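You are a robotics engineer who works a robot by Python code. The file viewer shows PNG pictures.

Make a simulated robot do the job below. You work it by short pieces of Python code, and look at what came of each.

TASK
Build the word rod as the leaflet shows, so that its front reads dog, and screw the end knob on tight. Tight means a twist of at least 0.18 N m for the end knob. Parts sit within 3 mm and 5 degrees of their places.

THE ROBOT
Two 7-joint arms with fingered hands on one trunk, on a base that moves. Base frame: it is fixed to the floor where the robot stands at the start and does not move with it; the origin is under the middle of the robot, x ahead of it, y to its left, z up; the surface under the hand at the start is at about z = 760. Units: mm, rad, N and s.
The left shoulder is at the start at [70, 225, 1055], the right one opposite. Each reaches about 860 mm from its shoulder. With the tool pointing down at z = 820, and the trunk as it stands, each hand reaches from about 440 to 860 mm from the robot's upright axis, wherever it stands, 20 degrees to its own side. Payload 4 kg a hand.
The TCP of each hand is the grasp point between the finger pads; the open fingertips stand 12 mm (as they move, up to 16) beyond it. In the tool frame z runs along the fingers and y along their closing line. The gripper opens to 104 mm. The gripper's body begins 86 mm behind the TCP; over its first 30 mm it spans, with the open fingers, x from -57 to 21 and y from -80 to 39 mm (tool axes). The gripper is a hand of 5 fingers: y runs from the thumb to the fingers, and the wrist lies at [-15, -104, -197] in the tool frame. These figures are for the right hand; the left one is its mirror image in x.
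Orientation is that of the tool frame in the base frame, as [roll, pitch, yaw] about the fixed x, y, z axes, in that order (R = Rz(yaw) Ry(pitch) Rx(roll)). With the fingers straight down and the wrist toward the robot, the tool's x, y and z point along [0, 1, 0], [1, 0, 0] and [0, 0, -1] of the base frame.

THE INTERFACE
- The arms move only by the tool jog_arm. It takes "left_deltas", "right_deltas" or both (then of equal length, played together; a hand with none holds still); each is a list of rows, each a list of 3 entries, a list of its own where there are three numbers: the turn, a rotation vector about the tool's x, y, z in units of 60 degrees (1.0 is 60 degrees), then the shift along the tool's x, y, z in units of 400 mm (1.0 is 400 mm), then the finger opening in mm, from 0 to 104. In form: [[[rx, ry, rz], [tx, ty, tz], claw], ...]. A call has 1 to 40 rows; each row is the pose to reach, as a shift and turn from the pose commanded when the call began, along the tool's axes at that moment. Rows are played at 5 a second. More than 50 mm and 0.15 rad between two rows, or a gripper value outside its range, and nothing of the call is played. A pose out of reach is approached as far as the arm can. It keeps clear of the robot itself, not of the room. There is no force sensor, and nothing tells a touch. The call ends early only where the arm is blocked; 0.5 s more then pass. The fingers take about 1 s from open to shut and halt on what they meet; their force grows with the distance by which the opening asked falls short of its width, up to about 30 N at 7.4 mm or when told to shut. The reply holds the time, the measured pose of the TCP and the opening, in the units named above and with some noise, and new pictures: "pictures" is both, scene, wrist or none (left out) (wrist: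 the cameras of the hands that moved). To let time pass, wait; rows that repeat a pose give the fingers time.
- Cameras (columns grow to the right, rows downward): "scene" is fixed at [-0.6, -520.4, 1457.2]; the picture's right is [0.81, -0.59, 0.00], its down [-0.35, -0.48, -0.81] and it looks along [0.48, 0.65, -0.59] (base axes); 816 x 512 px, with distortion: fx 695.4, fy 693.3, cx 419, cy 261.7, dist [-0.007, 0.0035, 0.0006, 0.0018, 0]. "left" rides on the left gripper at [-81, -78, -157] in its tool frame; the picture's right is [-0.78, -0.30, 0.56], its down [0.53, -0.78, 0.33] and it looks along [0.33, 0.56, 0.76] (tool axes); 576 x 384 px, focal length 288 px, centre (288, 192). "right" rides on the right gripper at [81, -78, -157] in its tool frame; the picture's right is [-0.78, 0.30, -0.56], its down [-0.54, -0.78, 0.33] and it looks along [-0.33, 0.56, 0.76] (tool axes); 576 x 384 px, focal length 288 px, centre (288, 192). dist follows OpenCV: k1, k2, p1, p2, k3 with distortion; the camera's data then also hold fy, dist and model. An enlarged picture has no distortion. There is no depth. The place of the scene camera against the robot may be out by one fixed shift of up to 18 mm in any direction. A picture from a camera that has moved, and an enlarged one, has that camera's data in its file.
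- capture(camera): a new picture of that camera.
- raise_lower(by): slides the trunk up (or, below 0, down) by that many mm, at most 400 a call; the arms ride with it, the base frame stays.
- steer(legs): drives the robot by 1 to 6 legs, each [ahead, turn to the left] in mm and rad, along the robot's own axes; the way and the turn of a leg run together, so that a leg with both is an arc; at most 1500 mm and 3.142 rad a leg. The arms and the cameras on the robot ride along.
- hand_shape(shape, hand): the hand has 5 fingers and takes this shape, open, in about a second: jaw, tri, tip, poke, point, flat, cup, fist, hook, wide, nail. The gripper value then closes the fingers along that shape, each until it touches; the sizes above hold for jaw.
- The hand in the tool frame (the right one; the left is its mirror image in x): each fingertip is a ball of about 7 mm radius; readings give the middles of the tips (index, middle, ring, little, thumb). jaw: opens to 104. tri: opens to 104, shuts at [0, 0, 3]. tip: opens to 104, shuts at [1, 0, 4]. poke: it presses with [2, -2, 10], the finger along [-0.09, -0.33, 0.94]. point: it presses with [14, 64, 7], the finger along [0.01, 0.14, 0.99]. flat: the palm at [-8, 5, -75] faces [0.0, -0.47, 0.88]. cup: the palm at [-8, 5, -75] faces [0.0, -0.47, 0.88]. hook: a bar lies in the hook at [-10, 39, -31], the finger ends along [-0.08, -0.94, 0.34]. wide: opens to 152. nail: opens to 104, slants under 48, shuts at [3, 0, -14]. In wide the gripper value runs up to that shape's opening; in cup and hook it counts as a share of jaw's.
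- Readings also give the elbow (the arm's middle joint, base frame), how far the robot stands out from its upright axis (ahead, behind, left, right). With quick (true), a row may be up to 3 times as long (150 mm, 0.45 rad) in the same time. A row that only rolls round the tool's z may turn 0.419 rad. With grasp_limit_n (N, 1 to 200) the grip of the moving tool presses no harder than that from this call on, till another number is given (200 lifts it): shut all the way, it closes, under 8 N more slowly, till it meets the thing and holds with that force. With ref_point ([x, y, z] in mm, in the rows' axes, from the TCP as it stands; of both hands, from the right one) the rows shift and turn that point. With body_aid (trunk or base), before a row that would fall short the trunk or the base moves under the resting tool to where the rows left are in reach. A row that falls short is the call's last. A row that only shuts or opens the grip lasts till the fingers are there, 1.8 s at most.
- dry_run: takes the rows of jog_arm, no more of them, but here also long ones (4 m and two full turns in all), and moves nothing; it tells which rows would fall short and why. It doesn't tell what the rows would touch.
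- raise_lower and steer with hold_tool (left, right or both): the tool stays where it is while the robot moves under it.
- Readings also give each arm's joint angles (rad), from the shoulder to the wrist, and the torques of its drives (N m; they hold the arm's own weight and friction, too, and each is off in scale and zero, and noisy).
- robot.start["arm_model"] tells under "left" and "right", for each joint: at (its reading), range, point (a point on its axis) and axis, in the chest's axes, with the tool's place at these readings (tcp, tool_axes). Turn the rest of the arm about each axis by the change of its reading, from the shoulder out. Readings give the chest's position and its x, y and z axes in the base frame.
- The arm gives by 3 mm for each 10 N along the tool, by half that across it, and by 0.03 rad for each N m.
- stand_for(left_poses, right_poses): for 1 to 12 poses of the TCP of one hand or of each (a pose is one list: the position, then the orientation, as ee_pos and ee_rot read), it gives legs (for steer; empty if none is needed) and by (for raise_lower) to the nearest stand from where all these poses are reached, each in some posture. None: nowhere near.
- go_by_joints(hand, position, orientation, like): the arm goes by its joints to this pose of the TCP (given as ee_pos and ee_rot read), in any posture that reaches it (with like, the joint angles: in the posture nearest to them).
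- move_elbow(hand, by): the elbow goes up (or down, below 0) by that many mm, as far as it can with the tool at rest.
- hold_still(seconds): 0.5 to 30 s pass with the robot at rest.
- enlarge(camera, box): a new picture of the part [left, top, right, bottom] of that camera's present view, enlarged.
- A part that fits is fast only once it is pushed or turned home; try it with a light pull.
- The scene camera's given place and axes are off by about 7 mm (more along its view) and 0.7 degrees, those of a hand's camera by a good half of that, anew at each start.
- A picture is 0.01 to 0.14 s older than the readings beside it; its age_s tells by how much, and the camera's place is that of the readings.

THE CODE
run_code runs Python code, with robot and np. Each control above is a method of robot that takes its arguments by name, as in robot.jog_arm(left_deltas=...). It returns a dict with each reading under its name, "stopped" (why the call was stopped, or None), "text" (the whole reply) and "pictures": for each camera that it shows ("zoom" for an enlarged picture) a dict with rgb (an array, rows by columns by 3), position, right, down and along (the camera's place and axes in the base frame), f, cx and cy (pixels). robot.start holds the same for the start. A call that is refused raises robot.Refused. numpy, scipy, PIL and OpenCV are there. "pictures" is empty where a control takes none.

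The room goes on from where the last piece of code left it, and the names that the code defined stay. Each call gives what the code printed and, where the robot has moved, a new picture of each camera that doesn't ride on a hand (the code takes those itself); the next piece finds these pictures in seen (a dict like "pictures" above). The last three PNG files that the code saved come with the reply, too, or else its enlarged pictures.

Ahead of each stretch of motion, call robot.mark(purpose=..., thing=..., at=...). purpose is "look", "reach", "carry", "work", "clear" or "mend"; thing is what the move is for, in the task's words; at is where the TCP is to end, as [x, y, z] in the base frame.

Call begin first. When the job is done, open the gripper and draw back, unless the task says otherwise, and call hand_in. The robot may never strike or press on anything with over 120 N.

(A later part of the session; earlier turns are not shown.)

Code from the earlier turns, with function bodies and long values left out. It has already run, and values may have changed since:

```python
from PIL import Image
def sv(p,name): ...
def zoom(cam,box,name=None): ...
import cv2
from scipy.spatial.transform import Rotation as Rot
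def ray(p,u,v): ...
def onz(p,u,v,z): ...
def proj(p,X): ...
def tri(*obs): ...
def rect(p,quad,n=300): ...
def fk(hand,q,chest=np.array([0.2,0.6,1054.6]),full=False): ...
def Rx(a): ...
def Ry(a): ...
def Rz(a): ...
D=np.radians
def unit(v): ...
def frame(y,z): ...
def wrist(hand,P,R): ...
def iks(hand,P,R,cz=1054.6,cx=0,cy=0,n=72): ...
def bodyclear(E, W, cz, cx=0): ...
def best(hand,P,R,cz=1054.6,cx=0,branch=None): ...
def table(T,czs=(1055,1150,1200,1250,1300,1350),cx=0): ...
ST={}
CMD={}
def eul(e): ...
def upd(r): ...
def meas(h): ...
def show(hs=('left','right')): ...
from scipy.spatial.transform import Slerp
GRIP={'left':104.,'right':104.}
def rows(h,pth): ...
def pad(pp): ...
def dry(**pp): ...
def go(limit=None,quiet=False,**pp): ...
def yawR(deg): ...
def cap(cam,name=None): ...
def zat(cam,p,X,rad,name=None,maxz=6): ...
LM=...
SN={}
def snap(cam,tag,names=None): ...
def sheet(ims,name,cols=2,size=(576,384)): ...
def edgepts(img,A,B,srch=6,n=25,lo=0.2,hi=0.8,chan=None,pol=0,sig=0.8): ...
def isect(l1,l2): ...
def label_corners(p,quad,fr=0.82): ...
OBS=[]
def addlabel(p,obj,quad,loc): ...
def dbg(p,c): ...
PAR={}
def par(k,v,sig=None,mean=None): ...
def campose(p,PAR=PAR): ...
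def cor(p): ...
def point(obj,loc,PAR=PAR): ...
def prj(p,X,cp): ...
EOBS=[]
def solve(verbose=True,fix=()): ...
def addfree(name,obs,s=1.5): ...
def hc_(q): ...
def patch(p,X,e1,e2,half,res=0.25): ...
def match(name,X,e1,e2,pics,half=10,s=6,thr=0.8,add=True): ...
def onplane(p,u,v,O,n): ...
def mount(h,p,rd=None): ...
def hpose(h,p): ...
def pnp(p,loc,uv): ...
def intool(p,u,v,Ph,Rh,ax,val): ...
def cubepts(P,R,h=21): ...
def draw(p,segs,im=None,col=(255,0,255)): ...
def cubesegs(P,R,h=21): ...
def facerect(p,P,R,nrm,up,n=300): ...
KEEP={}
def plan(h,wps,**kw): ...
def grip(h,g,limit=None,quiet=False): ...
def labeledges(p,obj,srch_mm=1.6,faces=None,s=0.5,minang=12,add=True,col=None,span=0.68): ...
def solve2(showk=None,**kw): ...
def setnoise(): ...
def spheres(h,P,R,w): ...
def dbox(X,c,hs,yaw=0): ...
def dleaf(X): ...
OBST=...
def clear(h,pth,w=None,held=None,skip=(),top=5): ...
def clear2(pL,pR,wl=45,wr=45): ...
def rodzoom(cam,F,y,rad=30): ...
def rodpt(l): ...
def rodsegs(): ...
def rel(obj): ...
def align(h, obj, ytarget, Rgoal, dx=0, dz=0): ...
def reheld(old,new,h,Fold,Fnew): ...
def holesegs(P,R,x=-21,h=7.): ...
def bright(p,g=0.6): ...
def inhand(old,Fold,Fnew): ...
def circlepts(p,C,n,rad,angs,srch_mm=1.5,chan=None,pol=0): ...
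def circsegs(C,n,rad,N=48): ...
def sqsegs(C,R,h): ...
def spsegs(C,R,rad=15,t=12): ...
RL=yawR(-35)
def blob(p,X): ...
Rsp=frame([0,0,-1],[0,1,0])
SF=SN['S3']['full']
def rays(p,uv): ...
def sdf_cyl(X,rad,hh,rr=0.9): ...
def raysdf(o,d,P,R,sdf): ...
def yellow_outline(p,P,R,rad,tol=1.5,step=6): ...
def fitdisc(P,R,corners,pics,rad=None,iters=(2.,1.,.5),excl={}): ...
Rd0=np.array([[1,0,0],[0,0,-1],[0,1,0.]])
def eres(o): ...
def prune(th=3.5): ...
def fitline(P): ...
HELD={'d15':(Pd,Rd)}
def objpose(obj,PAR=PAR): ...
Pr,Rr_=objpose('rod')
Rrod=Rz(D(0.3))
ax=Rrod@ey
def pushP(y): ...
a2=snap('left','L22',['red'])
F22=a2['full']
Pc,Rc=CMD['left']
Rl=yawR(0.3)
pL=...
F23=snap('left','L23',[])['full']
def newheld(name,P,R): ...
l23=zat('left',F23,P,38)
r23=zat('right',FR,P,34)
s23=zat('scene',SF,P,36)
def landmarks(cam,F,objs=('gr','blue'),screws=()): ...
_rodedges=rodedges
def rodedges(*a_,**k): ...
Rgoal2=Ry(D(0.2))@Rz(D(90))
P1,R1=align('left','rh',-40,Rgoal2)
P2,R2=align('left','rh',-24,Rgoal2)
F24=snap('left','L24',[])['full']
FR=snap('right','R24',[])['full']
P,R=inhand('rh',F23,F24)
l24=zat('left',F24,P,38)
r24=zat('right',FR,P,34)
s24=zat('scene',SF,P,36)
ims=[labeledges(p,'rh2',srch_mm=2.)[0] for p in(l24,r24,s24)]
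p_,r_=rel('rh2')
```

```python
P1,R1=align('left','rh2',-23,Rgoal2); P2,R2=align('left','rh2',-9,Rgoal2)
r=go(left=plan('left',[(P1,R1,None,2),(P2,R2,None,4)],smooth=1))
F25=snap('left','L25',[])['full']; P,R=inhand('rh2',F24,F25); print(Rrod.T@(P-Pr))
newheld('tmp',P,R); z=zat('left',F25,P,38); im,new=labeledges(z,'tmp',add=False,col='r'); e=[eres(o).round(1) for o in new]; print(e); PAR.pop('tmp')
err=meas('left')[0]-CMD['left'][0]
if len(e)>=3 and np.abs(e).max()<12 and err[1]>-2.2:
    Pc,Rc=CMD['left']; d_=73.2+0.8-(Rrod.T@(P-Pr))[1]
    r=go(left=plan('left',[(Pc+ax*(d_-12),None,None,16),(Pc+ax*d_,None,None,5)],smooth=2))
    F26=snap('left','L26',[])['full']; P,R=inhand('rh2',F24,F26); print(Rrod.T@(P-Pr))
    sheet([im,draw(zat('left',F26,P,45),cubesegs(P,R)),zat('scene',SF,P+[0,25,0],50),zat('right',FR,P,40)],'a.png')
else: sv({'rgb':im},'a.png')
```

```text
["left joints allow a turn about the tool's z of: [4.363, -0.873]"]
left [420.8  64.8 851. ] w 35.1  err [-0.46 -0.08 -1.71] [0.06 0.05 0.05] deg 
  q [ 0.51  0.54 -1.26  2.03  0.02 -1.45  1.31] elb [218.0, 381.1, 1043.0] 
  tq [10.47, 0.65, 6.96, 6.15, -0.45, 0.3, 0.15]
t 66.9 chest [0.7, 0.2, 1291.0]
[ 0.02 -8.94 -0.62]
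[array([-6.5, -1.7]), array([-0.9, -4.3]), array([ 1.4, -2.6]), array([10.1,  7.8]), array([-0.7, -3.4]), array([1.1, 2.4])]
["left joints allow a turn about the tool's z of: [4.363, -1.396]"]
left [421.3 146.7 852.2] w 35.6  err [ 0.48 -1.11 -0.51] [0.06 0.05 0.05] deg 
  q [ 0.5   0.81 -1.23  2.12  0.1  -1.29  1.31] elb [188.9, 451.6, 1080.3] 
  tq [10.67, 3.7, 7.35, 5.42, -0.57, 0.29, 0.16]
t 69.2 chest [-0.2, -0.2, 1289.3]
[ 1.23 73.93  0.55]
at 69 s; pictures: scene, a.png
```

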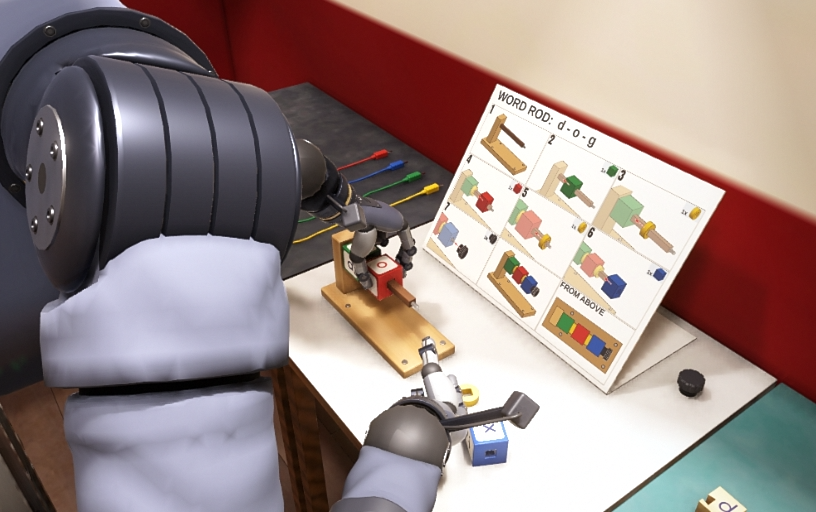

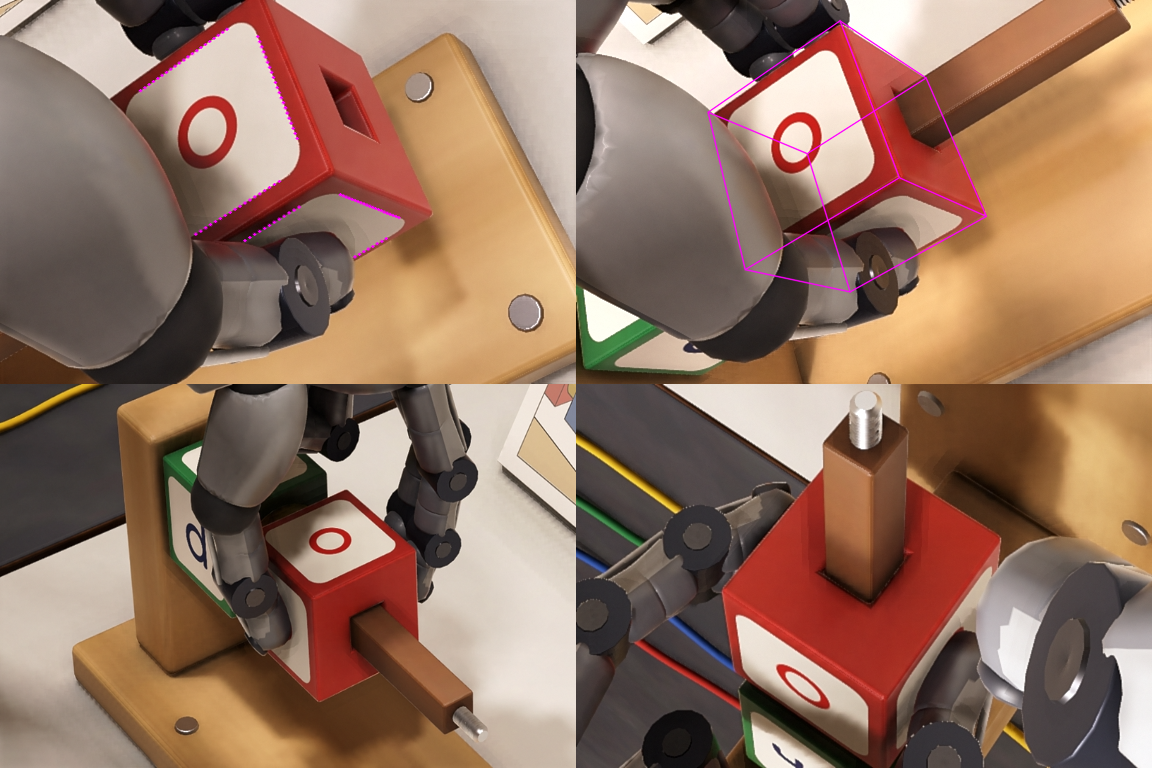

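```python
newheld('rr',Pr+ax*73.4,Rrod@Rgoal2)
ims=[labeledges(p,'rr',srch_mm=2.)[0] for p in(zat('left',F26,P,40),zat('scene',SF,P,36))]
rodedges(rodzoom('left',F26,25,28),3,45)
setnoise(); SD=solve2(['rr','gr']); print(rel('rr')[0],rel('gr')[0])
Pc,Rc=CMD['left']; GRIP['left']=58.
pL=[(Pc,Rc,58.)]+plan('left',[(Pc+[0,0,55],None,None,25),([445,270,965],RL,None)])
OBST['red']=lambda X:dbox(X,[420,148.8,847],[21]*3); clear('left',pL)
if abs(rel('gr')[0][1]-rel('rr')[0][1]-54)<1.0:
    robot.mark(purpose='clear',thing='red cube (o)',at=[445,270,965])
    r=go(left=pL)
    FL=snap('left','L27',[])['full']; mount('left',FL)
    z1_=zat('left',FL,Pr+ax*90,55); z2_=zat('scene',SF,Pr+ax*90,55); sheet([z1_,z2_],'a.png',2,(768,512))
```

```text
cost 73.0 n 889
gr [419.58 202.61 846.72  69.47 -69.13 -69.06] +- [0.38 0.31 0.41 0.13 0.21 0.17]
rr [419.69 148.69 847.59  -0.59  -0.09  90.6 ] +- [0.47 0.56 0.58 0.19 0.22 0.18]
[-0.27 73.28  0.25] [ -0.06 127.19  -0.68]
left [('thT', 'red', 6.1, 0), ('iT', 'red', 7.8, 1), ('mT', 'red', 7.9, 0), ('thIP', 'red', 11.0, 0), ('ring', 'green', 14.0, 0)]
["left joints allow a turn about the tool's z of: [3.316, -2.443]"]
left [445.8 270.3 965.8] w 57.8  err [0.8 0.3 0.8] [-0.27  0.01  0.23] deg 
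  q [ 0.76  1.35 -1.12  2.13  1.09 -0.74  0.26] elb [138.2, 541.5, 1227.7] 
  tq [9.41, 6.6, 8.98, 3.31, -0.02, 0.71, 0.17]
t 72.9 chest [-0.5, -0.1, 1289.3]
at 73 s; pictures: scene, a.png
```

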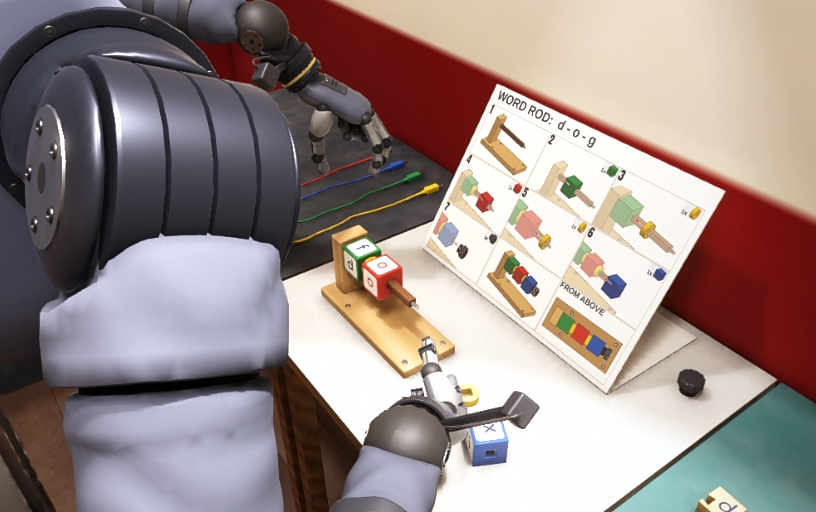

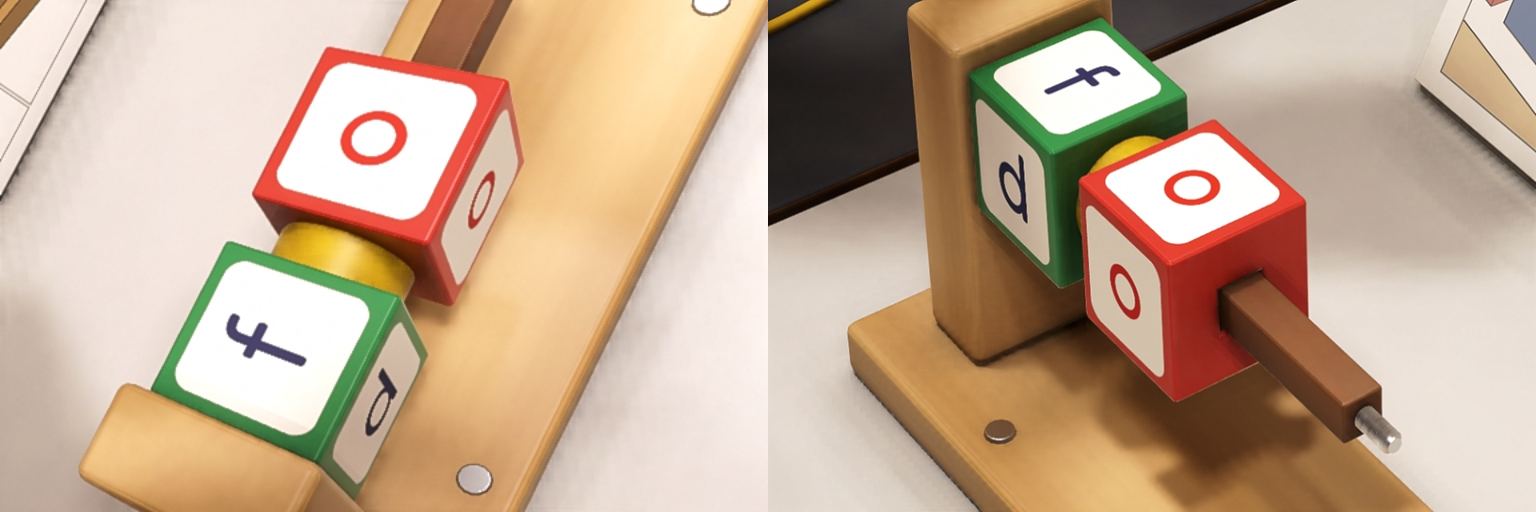

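```python
newheld('rr2',*objpose('rr')); labeledges(z1_,'rr2'); labeledges(z2_,'rr2'); labeledges(z1_,'gr'); labeledges(z2_,'gr'); rodedges(z2_,5,45)
setnoise(); SD=solve2(['rr2','gr','spB','rod']); prune(); print(rel('rr2')[0],rel('gr')[0])
zB=zat('right',FR,PAR['spB'],22); zB2=zat('scene',SF,PAR['spB'],22)
CB=PAR['spB']-[0,0,6]
sheet([draw(zB,spsegs(CB,Rz(D(63.5)),15.7)),draw(zB2,spsegs(CB,Rz(D(63.5)),15.7))],'a.png',2,(768,512))
RsB=yawR(-26.5); Pc,Rc=CMD['right']; sl=Slerp([0,1],Rot.from_matrix([Rc,RsB]))
PsB=np.array([*PAR['spB'][:2],771.3])+RsB[:,0]*.3+RsB[:,1]*1.5
pR=plan('right',[([405,-55,875],sl(.7).as_matrix(),None),(PsB+[0,0,45],RsB,None,25)])
clear('right',pR+[(PsB,RsB,50)]); clear2([(CMD['left'][0],CMD['left'][1],50)],pR); dry(right=pR+plan('right',[(PsB,RsB,None)],start=pR[-1][:2]));
```

```text
cost 86.7 n 957
spB [424.38 -43.   771.67] +- [0.61 0.73 0.96]
rod [420.31  75.36 847.35   0.1    0.64   0.34] +- [0.33 0.28 0.36 0.07 0.29 0.07]
gr [419.34 202.79 846.96  69.45 -69.03 -69.11] +- [0.37 0.3  0.37 0.11 0.14 0.11]
rr2 [419.67 148.78 846.93   0.03  -0.02  90.59] +- [0.36 0.3  0.38 0.17 0.18 0.14]
  big scene 72.9 rod [-1.3   3.71]
pruned 1
[-0.2  73.42 -0.56] [ -0.2  127.43  -0.62]
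right [('thT', 'table', 0.1, 19), ('iT', 'table', 0.1, 19), ('mT', 'table', 0.1, 19), ('thT', 'spB', 4.8, 19), ('mT', 'spB', 6.9, 19)]
hands (148.2, 'iPIP', 'cam', 18)
24 rows: every row is in reach
right fingertips at the last pose, as now bent (base frame): [[458.0, -50.0, 768.0], [450.0, -65.0, 768.0], [408.0, -62.0, 827.0], [402.0, -71.0, 834.0], [397.0, -29.0, 769.0]]
at 73 s; pictures: scene, a.png
```

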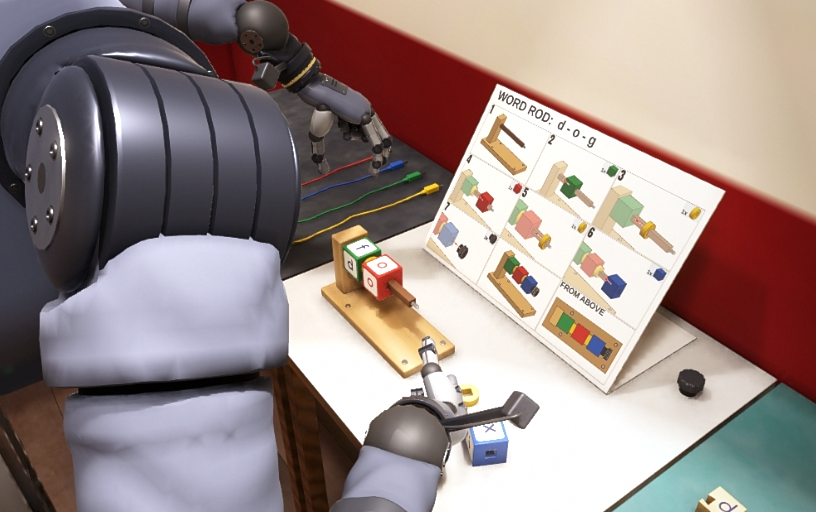

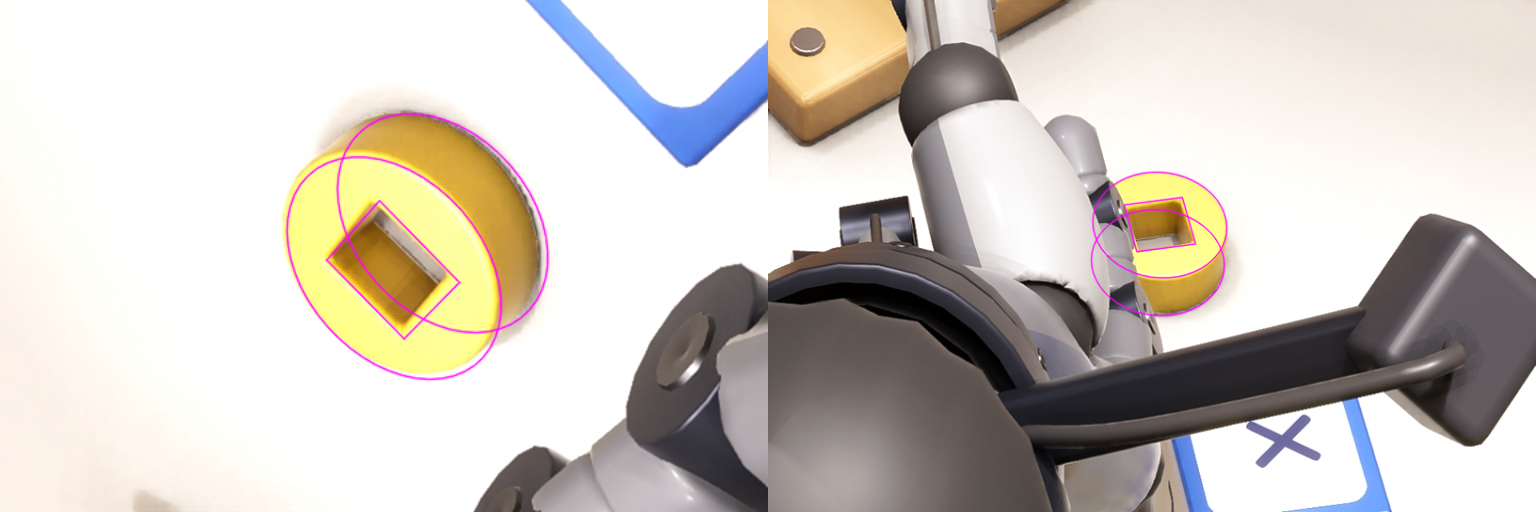

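```python
robot.mark(purpose='reach',thing='second yellow spacer',at=PsB.round().tolist())
r=go(right=pR)
LM['spB']=(PAR['spB'],22)
b=snap('right','R28',['spB','blue']); mount('right',b['full']); eR=hpose('right',b['full'])[0]-CMD['right'][0]; print(eR)
sheet([b['full'],draw(b['spB'],spsegs(CB,Rz(D(63.5)),15.7))],'a.png',2,(768,512))
```

```text
["right joints allow a turn about the tool's z of: [0.524, -1.745]"]
right [425.3 -42.1 817.9] w 48.1  err [-0.55  1.3   1.6 ] [-0.06  0.13 -0.02] deg 
  q [ 0.53  0.3  -1.31  1.78 -0.06 -1.74  1.7 ] elb [238.7, -305.9, 1014.0] 
  tq [15.26, -2.22, 3.73, 7.74, -0.67, -0.06, -0.07]
t 77.1 chest [-0.6, 0.6, 1290.2]
[-0.79  0.8   2.24]
at 77 s; pictures: scene, a.png
```

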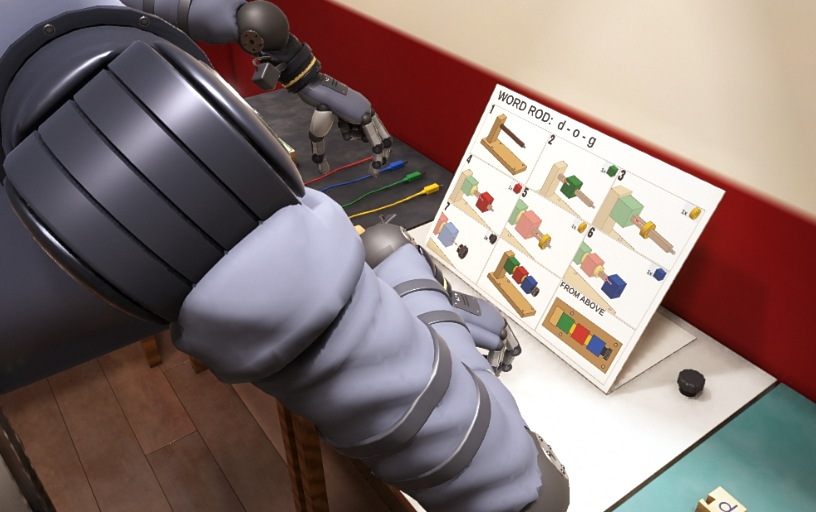

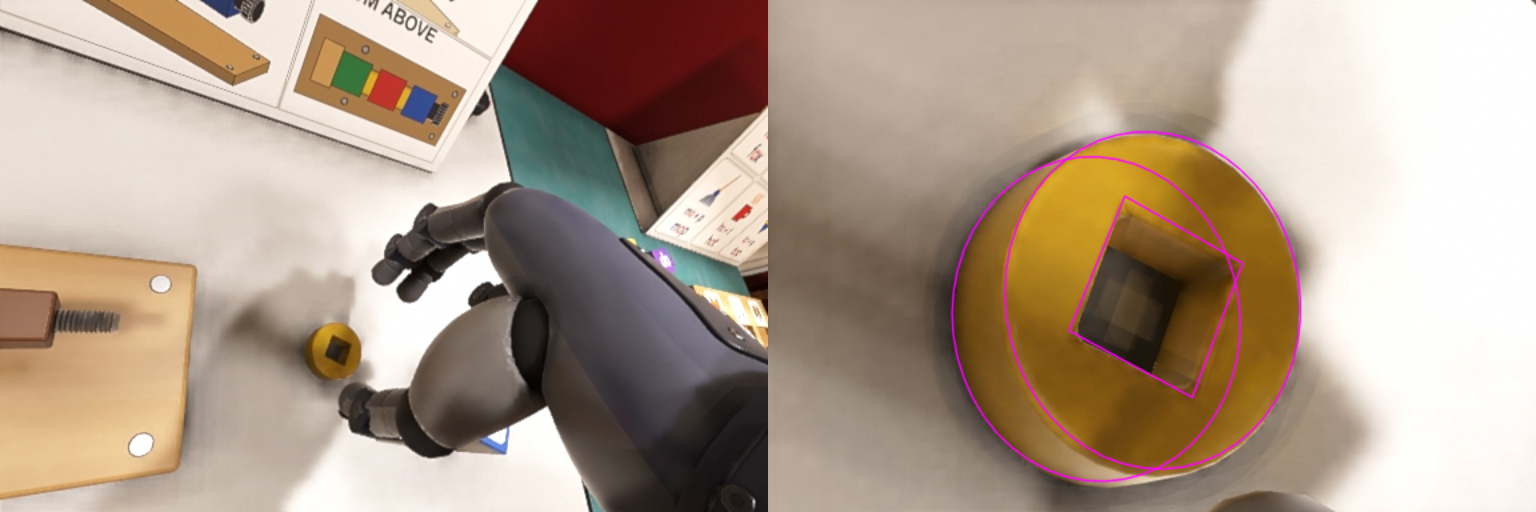

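```python
zs=zat('right',b['full'],Pr-ax*6,12); KEEP['stud28']=zs
im=draw(zs,[(Pr-ax*k+[4,0,0],Pr-ax*k+[5+(k%5==0),0,0]) for k in range(0,14)]); Image.fromarray(cv2.resize(im,None,fx=2,fy=2,interpolation=cv2.INTER_CUBIC)).save('b.png')
Pt=PsB-np.array([-0.6,1.0,1.6])
r=go(right=plan('right',[(Pt+[0,0,14],RsB,None,16),(Pt,RsB,None,7)],smooth=2))
b=snap('right','R29',['spB']); mount('right',b['full']); print(hpose('right',b['full'])[0],PsB)
n=len(yellow_outline(b['spB'],CB,np.eye(3),15.7,tol=1.5)); print(n)
if n>60: Pc,Rc=CMD['right']; r=go(limit=10,right=[(Pc,Rc,0.)]); print(ST['right_fingertips'])
b2=snap('right','R30',['spB'])
sheet([draw(x['spB'],spsegs(CB,Rz(D(63.5)),15.7)) for x in(b,b2)],'a.png')
```

```text
["right joints allow a turn about the tool's z of: [0.873, -1.92]"]
right [427.9 -43.8 771.9] w 48.1  err [1.45 0.6  2.2 ] [-0.02 -0.03 -0.02] deg 
  q [ 0.49  0.29 -1.34  1.65 -0.09 -1.61  1.75] elb [222.5, -300.0, 1010.5] 
  tq [11.54, -1.62, 2.75, 5.91, -0.33, 0.02, 0.04]
t 78.7 chest [-0.8, 0.7, 1290.1]
[427.63 -45.59 770.49] [425.85 -43.4  771.3 ]
129
["right joints allow a turn about the tool's z of: [0.873, -1.92]"]
right [426.1 -43.  771.9] w 35.8  err [-0.35  1.4   2.2 ] [ 0.17  0.21 -0.13] deg 
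  q [ 0.49  0.29 -1.34  1.66 -0.09 -1.61  1.75] elb [222.5, -300.0, 1010.5] 
  tq [12.9, 0.48, 3.44, 6.32, -0.47, -0.13, -0.03]
t 79.4 chest [-1.0, -1.0, 1289.1]
[[9.9, 24.8, 4.6], [-9.4, 23.5, 3.8], [-25.5, -7.5, -55.3], [-36.1, -8.0, -61.8], [-0.5, -28.3, 3.8]]
at 79 s; pictures: scene, b.png, a.png
```

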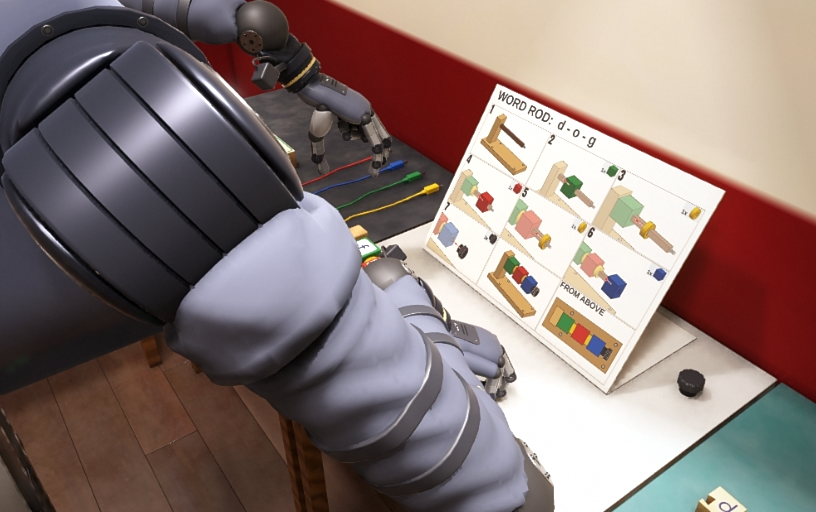

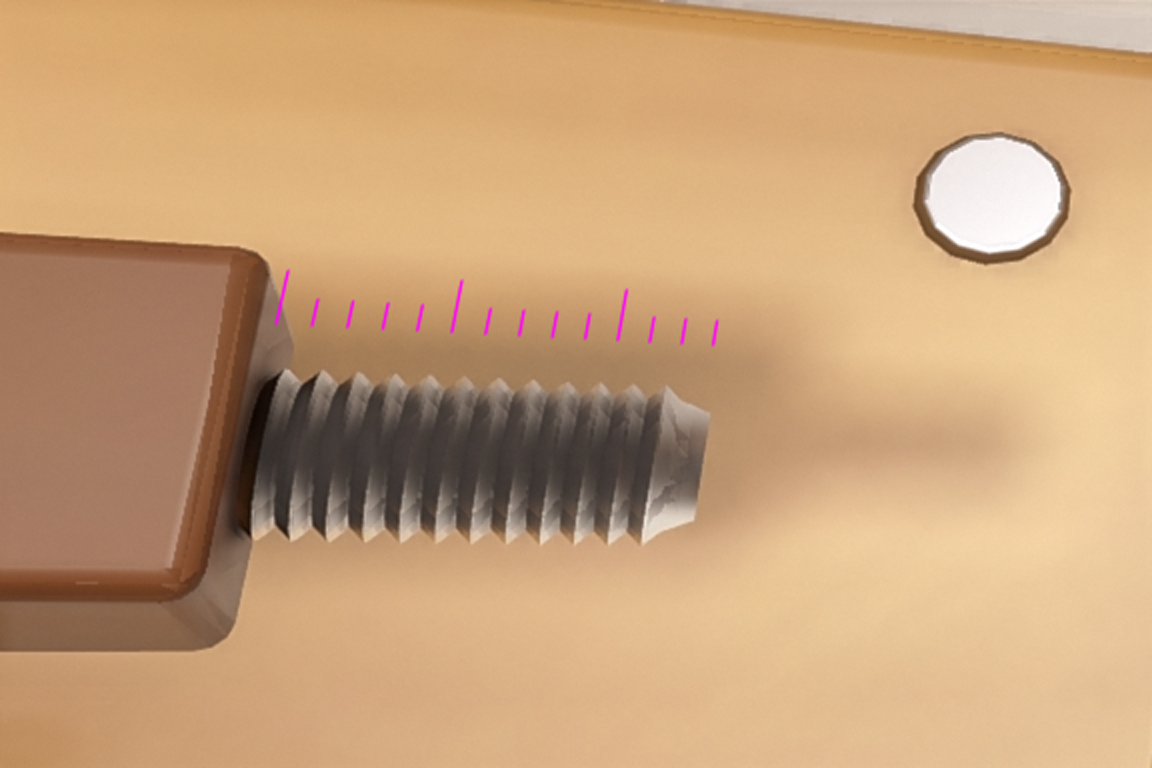

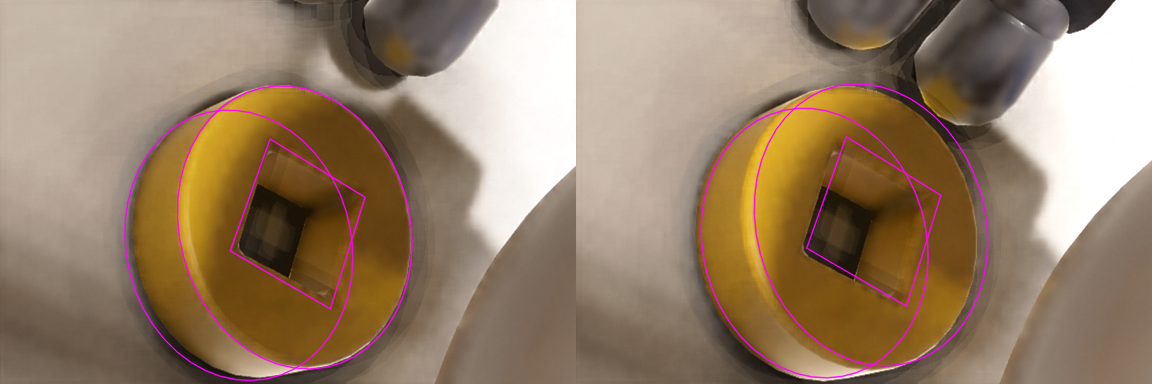

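```python
Pc,Rc=CMD['right']; Pn=Pc+[0,0,1.5]
r=go(right=[(Pn,Rc,0.),(Pn,Rc,0.),(Pn,Rc,0.)]); print(ST['right_fingertips'])
b2=snap('right','R31',['spB']); F31=b2['full']
sheet([draw(b2['spB'],spsegs(CB,Rz(D(63.5)),15.7)),zat('left',FL,CB,30)],'a.png')
```

```text
["right joints allow a turn about the tool's z of: [0.873, -1.92]"]
right [426.4 -42.9 772.2] w 20.8  err [-0.05  1.5   1.  ] [ 0.04  0.21 -0.13] deg 
  q [ 0.49  0.29 -1.34  1.66 -0.09 -1.61  1.75] elb [222.5, -300.0, 1010.5] 
  tq [13.79, -1.0, 3.19, 6.83, -0.52, 0.01, 0.01]
t 80.5 chest [-0.8, -1.2, 1289.0]
[[9.2, 17.4, 4.4], [-9.7, 17.7, 3.3], [-24.3, -6.5, -59.3], [-35.9, -7.6, -65.2], [0.6, -23.4, 4.1]]
at 81 s; pictures: scene, a.png
```

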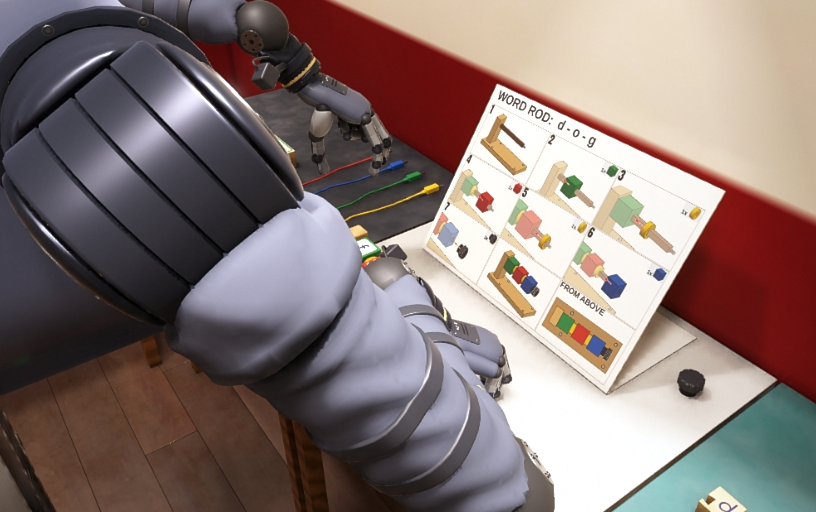

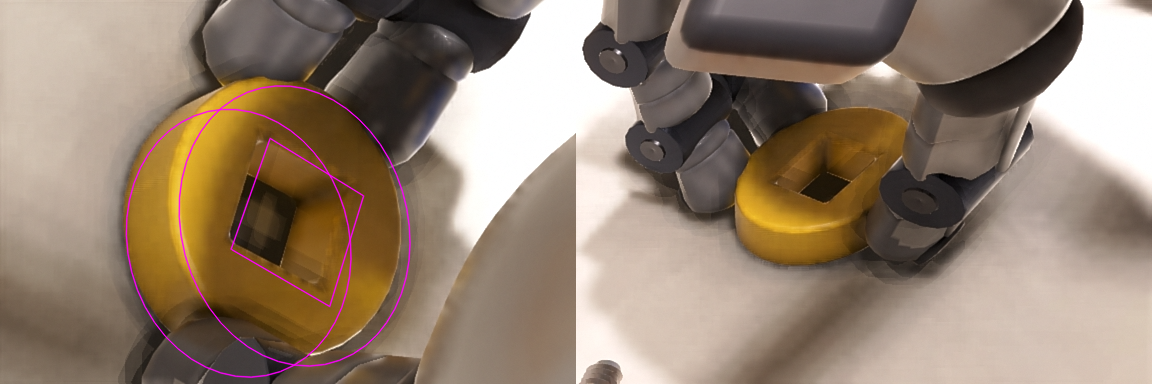

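```python
Pc,Rc=CMD['right']; Rsp2=Rrod@Rsp; sl=Slerp([0,1],Rot.from_matrix([Rc,Rsp2]))
pR=plan('right',[(Pc+[0,0,28],None,None,14),([423,-20,862],sl(.45).as_matrix(),None),([420.5,15,853],sl(.93).as_matrix(),None),([420.5,36,846],Rsp2,None,12)])
clear('right',pR[2:],w=30,held=18,skip=('spB',)); rr=dry(right=pR)
if 'every row is in reach' in rr['text']:
    robot.mark(purpose='carry',thing='second yellow spacer',at=[420,114,846])
    r=go(right=pR)
    F32=snap('right','R32',[])['full']; mount('right',F32); FL=snap('left','L32',[])['full']
    Ph,Rh=hpose('right',F32); P=Ph+Rh@np.array([0.5,-1.5,7.5]); R=Rrod@Rd0
    r32=zat('right',F32,P,24); l32=zat('left',FL,P,22); s32=zat('scene',SF,P,30)
    sheet([draw(p,spsegs(P,R,15.7)) for p in(r32,l32,s32)]+[F32],'a.png')
```

```text
right [('held', 'rod', 5.0, 18), ('held', 'table', 9.7, 0), ('thT', 'rod', 18.9, 18), ('mT', 'table', 19.3, 0), ('iT', 'table', 19.5, 0)]
21 rows: every row is in reach
right fingertips at the last pose, as now bent (base frame): [[430.0, 41.0, 830.0], [412.0, 41.0, 830.0], [397.0, -23.0, 854.0], [386.0, -29.0, 856.0], [421.0, 40.0, 870.0]]
["right joints allow a turn about the tool's z of: [1.745, -1.047]"]
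right [420.7  36.6 846.6] w 20.4  err [0.2 0.6 0.6] [-0.01 -0.06 -0.19] deg 
  q [ 0.11  0.22 -0.45  1.57  1.12 -1.23  1.84] elb [120.8, -285.3, 971.7] 
  tq [12.51, -1.13, 1.63, 9.73, 0.57, 0.38, -0.03]
t 85.2 chest [0.1, 0.4, 1290.3]
at 85 s; pictures: scene, a.png
```

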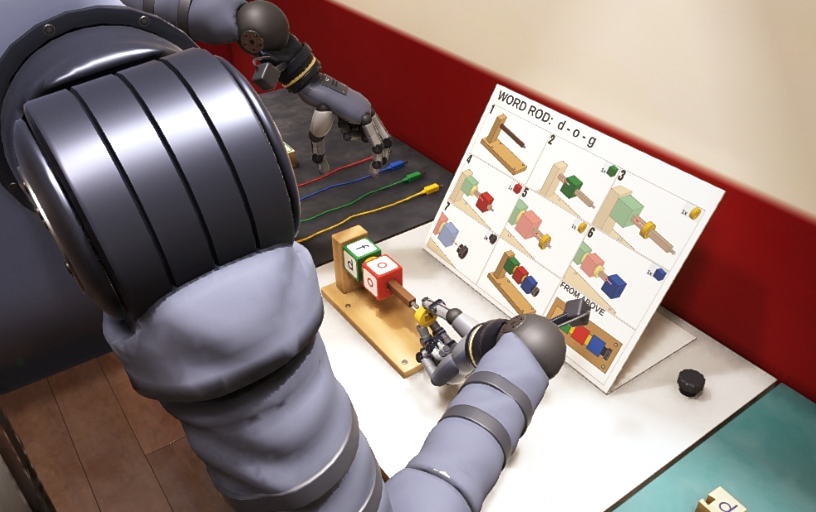

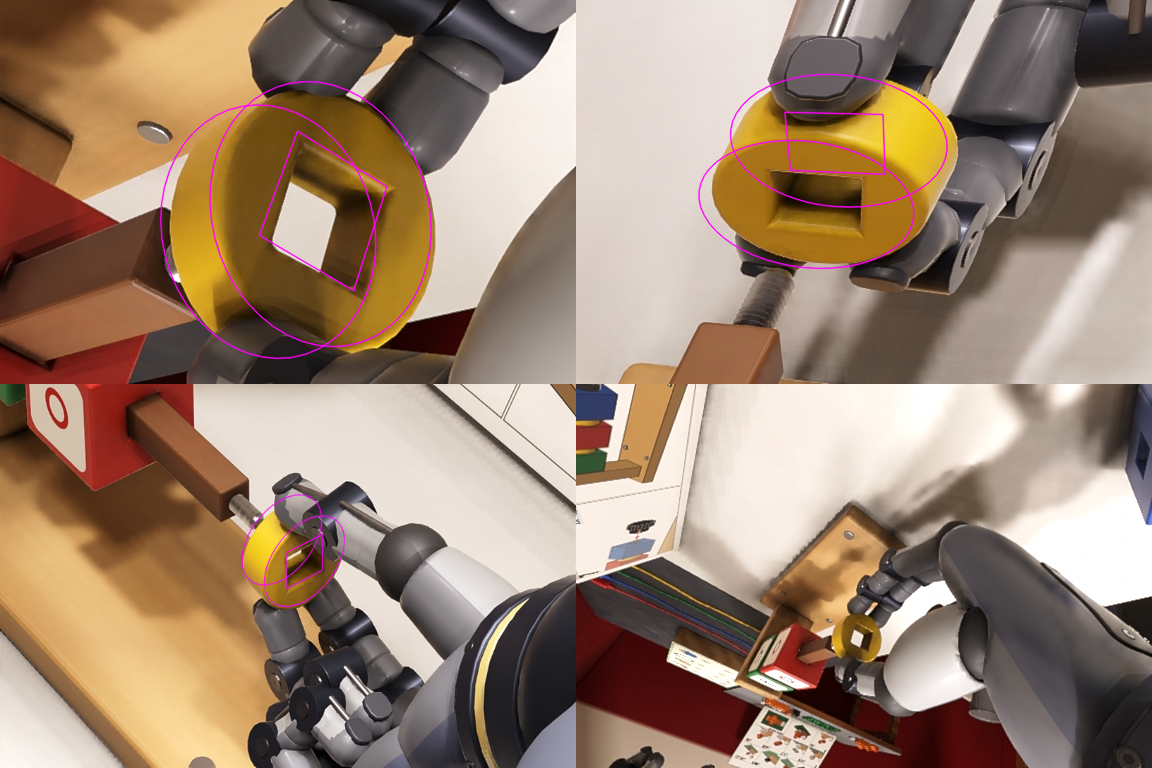

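```python
landmarks('right',F32,('rr2','gr')); landmarks('left',FL,('rr2','gr')); lz=rodzoom('left',FL,15,22); rodedges(lz,3,35); rodedges(r32,4,35,sides=(1,))
OBS.append((r32,'s0',('free',),np.array([154.,133.]),1.5)); OBS.append((l32,'rod',rodpt((1,.2,1)),np.array([123.,323.]),2.))
z=zat('right',F32,PAR['s2'],10); KEEP['s2R32']=z
setnoise(); SD=solve2(['rod']); prune()
sheet([cv2.resize(r32['rgb'][92:342,188:438],None,fx=2,fy=2),cv2.resize(l32['rgb'][60:310,130:380],None,fx=2,fy=2),cv2.resize(s32['rgb'][130:380,280:530],None,fx=2,fy=2)],'a.png',3,(500,500))
cs=[(r32,(1,-1,1),(303,136)),(r32,(-1,-1,1),(397,191)),(r32,(-1,1,1),(361,297)),(l32,(1,1,-1),(193,171)),(l32,(-1,1,-1),(286,177)),(l32,(-1,-1,-1),(287,235)),(l32,(1,-1,-1),(191,229))]
Pd,Rd,ims=fitdisc(P,R,cs,[r32,l32,s32]); HELD['d32']=(Pd,Rd); print(rel('d32')[0],np.degrees(Rot.from_matrix(Rd@(Rrod@Rd0).T).as_rotvec()))
sheet(ims,'b.png',2,(768,512))
```

```text
cost 83.0 n 991
rod [420.3   75.42 847.33   0.09   0.66   0.36] +- [0.32 0.28 0.36 0.07 0.28 0.06]
pruned 0
rad 15.589279351144512 hole 7.07515258933588 rms 0.8386104863083695 [97, 85, 14]
[ -0.42 -31.51   1.79] [ 0.21 -1.24 -0.29]
at 85 s; pictures: a.png, b.png
```

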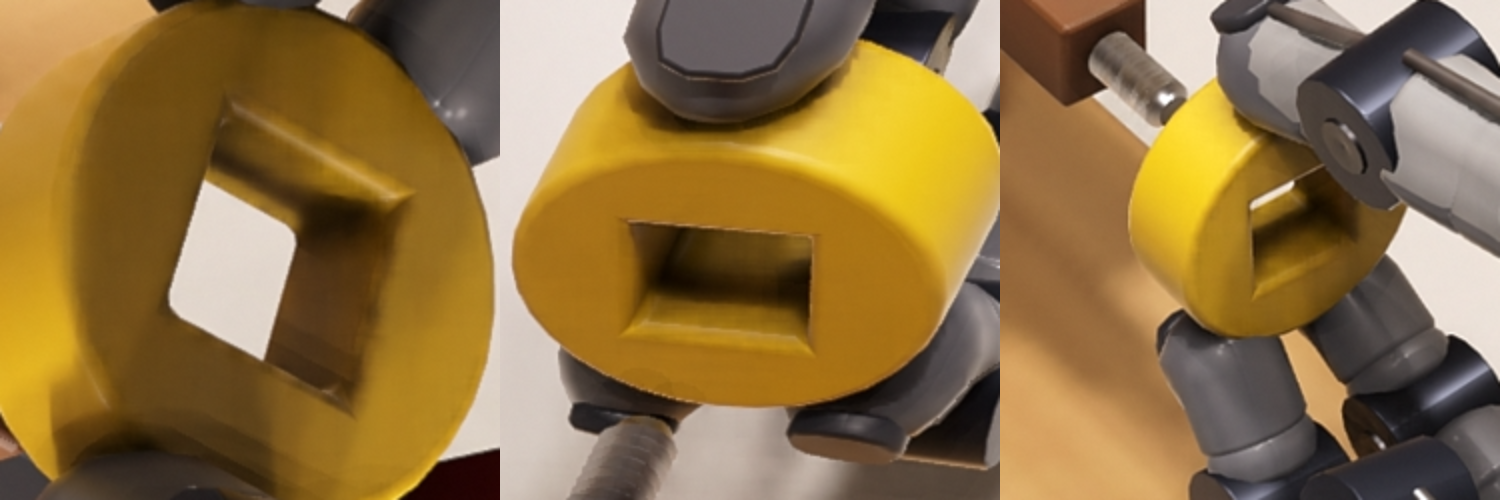

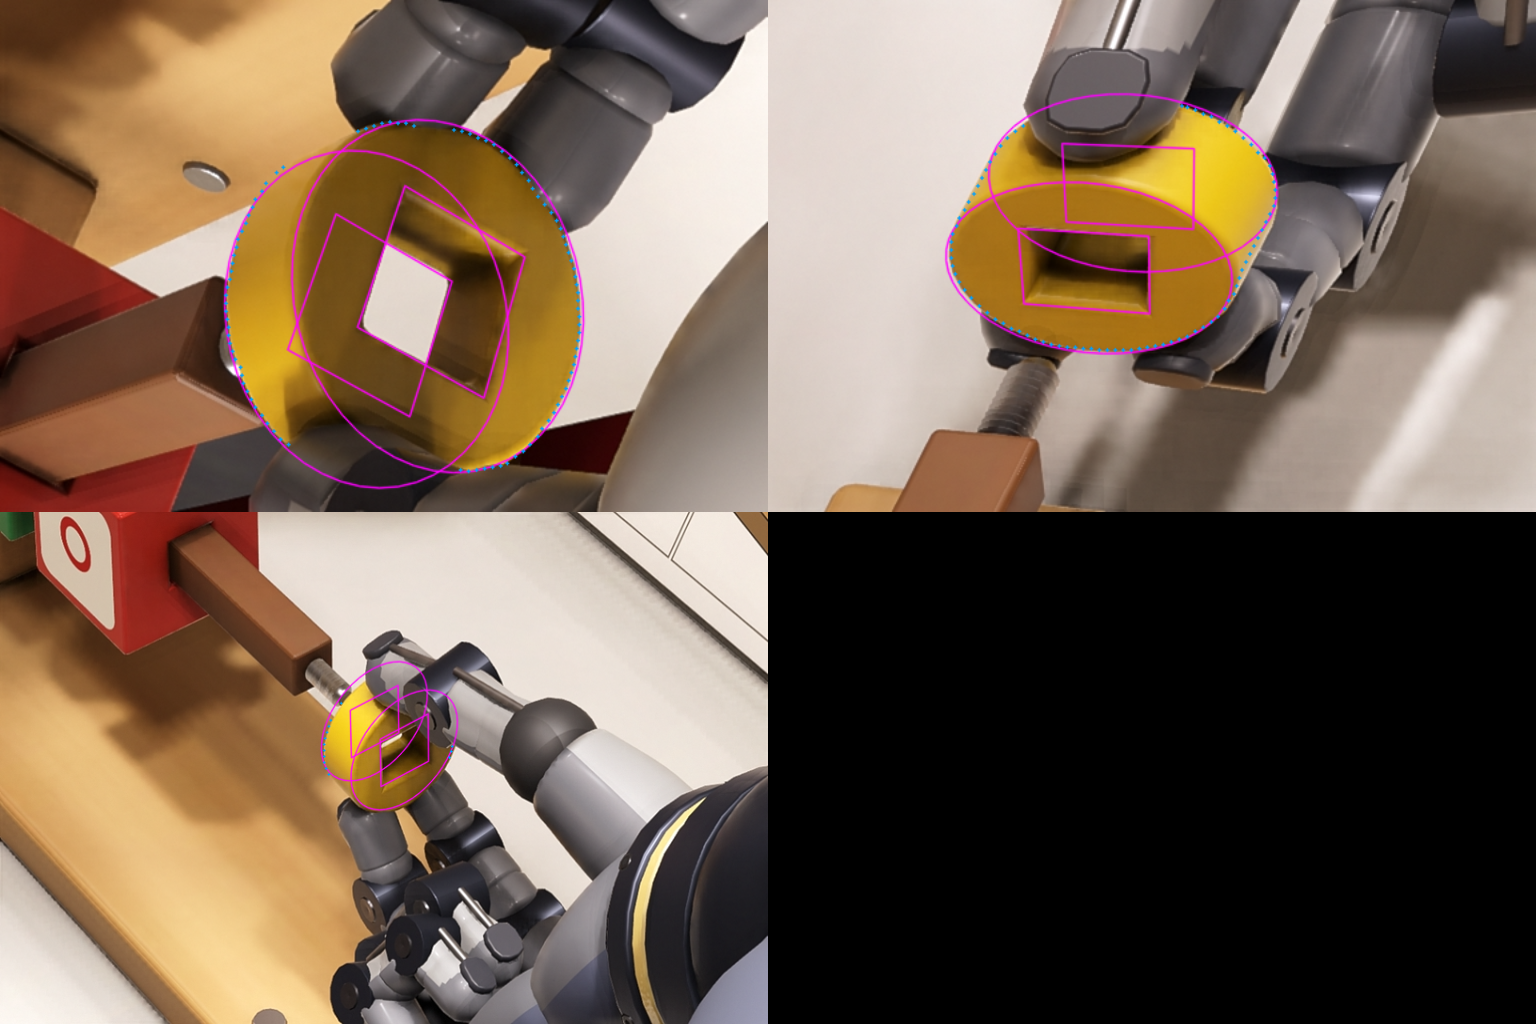

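```python
Rd1=Ry(D(0.2))@Rd0
P1,R1=align('right','d32',-23,Rd1); P2,R2=align('right','d32',-9.5,Rd1)
r=go(right=plan('right',[(P1,R1,None,6),(P2,R2,None,6)],smooth=2))
F33=snap('right','R33',[])['full']; mount('right',F33); FL=snap('left','L33',[])['full']
P,R=inhand('d32',F32,F33); r33=zat('right',F33,P,24); l33=zat('left',FL,P,22); s33=zat('scene',SF,P,30)
landmarks('right',F33,('rr2','gr')); landmarks('left',FL,('rr2','gr')); rodedges(rodzoom('left',FL,15,22),3,35)
setnoise(); SD=solve2(['rod']); prune()
P,R=inhand('d32',F32,F33); print('pred',Rrod.T@(P-objpose('rod')[0]),np.degrees(Rot.from_matrix(R@(Rrod@Rd0).T).as_rotvec()))
cs=[(r33,l,prj(r33,P+R@(np.array(l)*[7.1,7.1,6]),campose(r33))) for l in[(1,-1,1),(-1,-1,1),(-1,1,1)]]
Pd,Rd,ims=fitdisc(P,R,cs,[r33,l33,s33],rad=15.59); HELD['d33']=(Pd,Rd); print(rel('d33')[0],np.degrees(Rot.from_matrix(Rd@(Rrod@Rd0).T).as_rotvec()))
sheet([draw(p,rodsegs(),im,(0,255,255)) for p,im in zip((r33,l33,s33),ims)],'b.png',2,(768,512))
```

```text
["right joints allow a turn about the tool's z of: [1.571, -1.047]"]
right [421.   58.9 846. ] w 21.1  err [0.26 0.89 1.72] [ 0.02 -0.18 -0.13] deg 
  q [ 0.16  0.23 -0.55  1.54  1.14 -1.18  1.91] elb [138.1, -289.6, 970.0] 
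  tq [12.43, -1.1, 2.21, 10.4, 0.54, 0.25, 0.03]
t 86.7 chest [0.4, 0.4, 1290.2]
cost 83.4 n 1015
rod [420.32  75.44 847.32   0.09   0.66   0.36] +- [0.32 0.28 0.36 0.07 0.28 0.06]
pruned 0
pred [ 0.83 -9.15 -0.95] [-0.03  0.23  0.28]
rad 15.647574351311132 hole 7.032122429022133 rms 0.9301046785022545 [98, 30, 19]
[  1.32 -10.2   -0.42] [1.28 0.76 0.34]
at 87 s; pictures: scene, b.png
```

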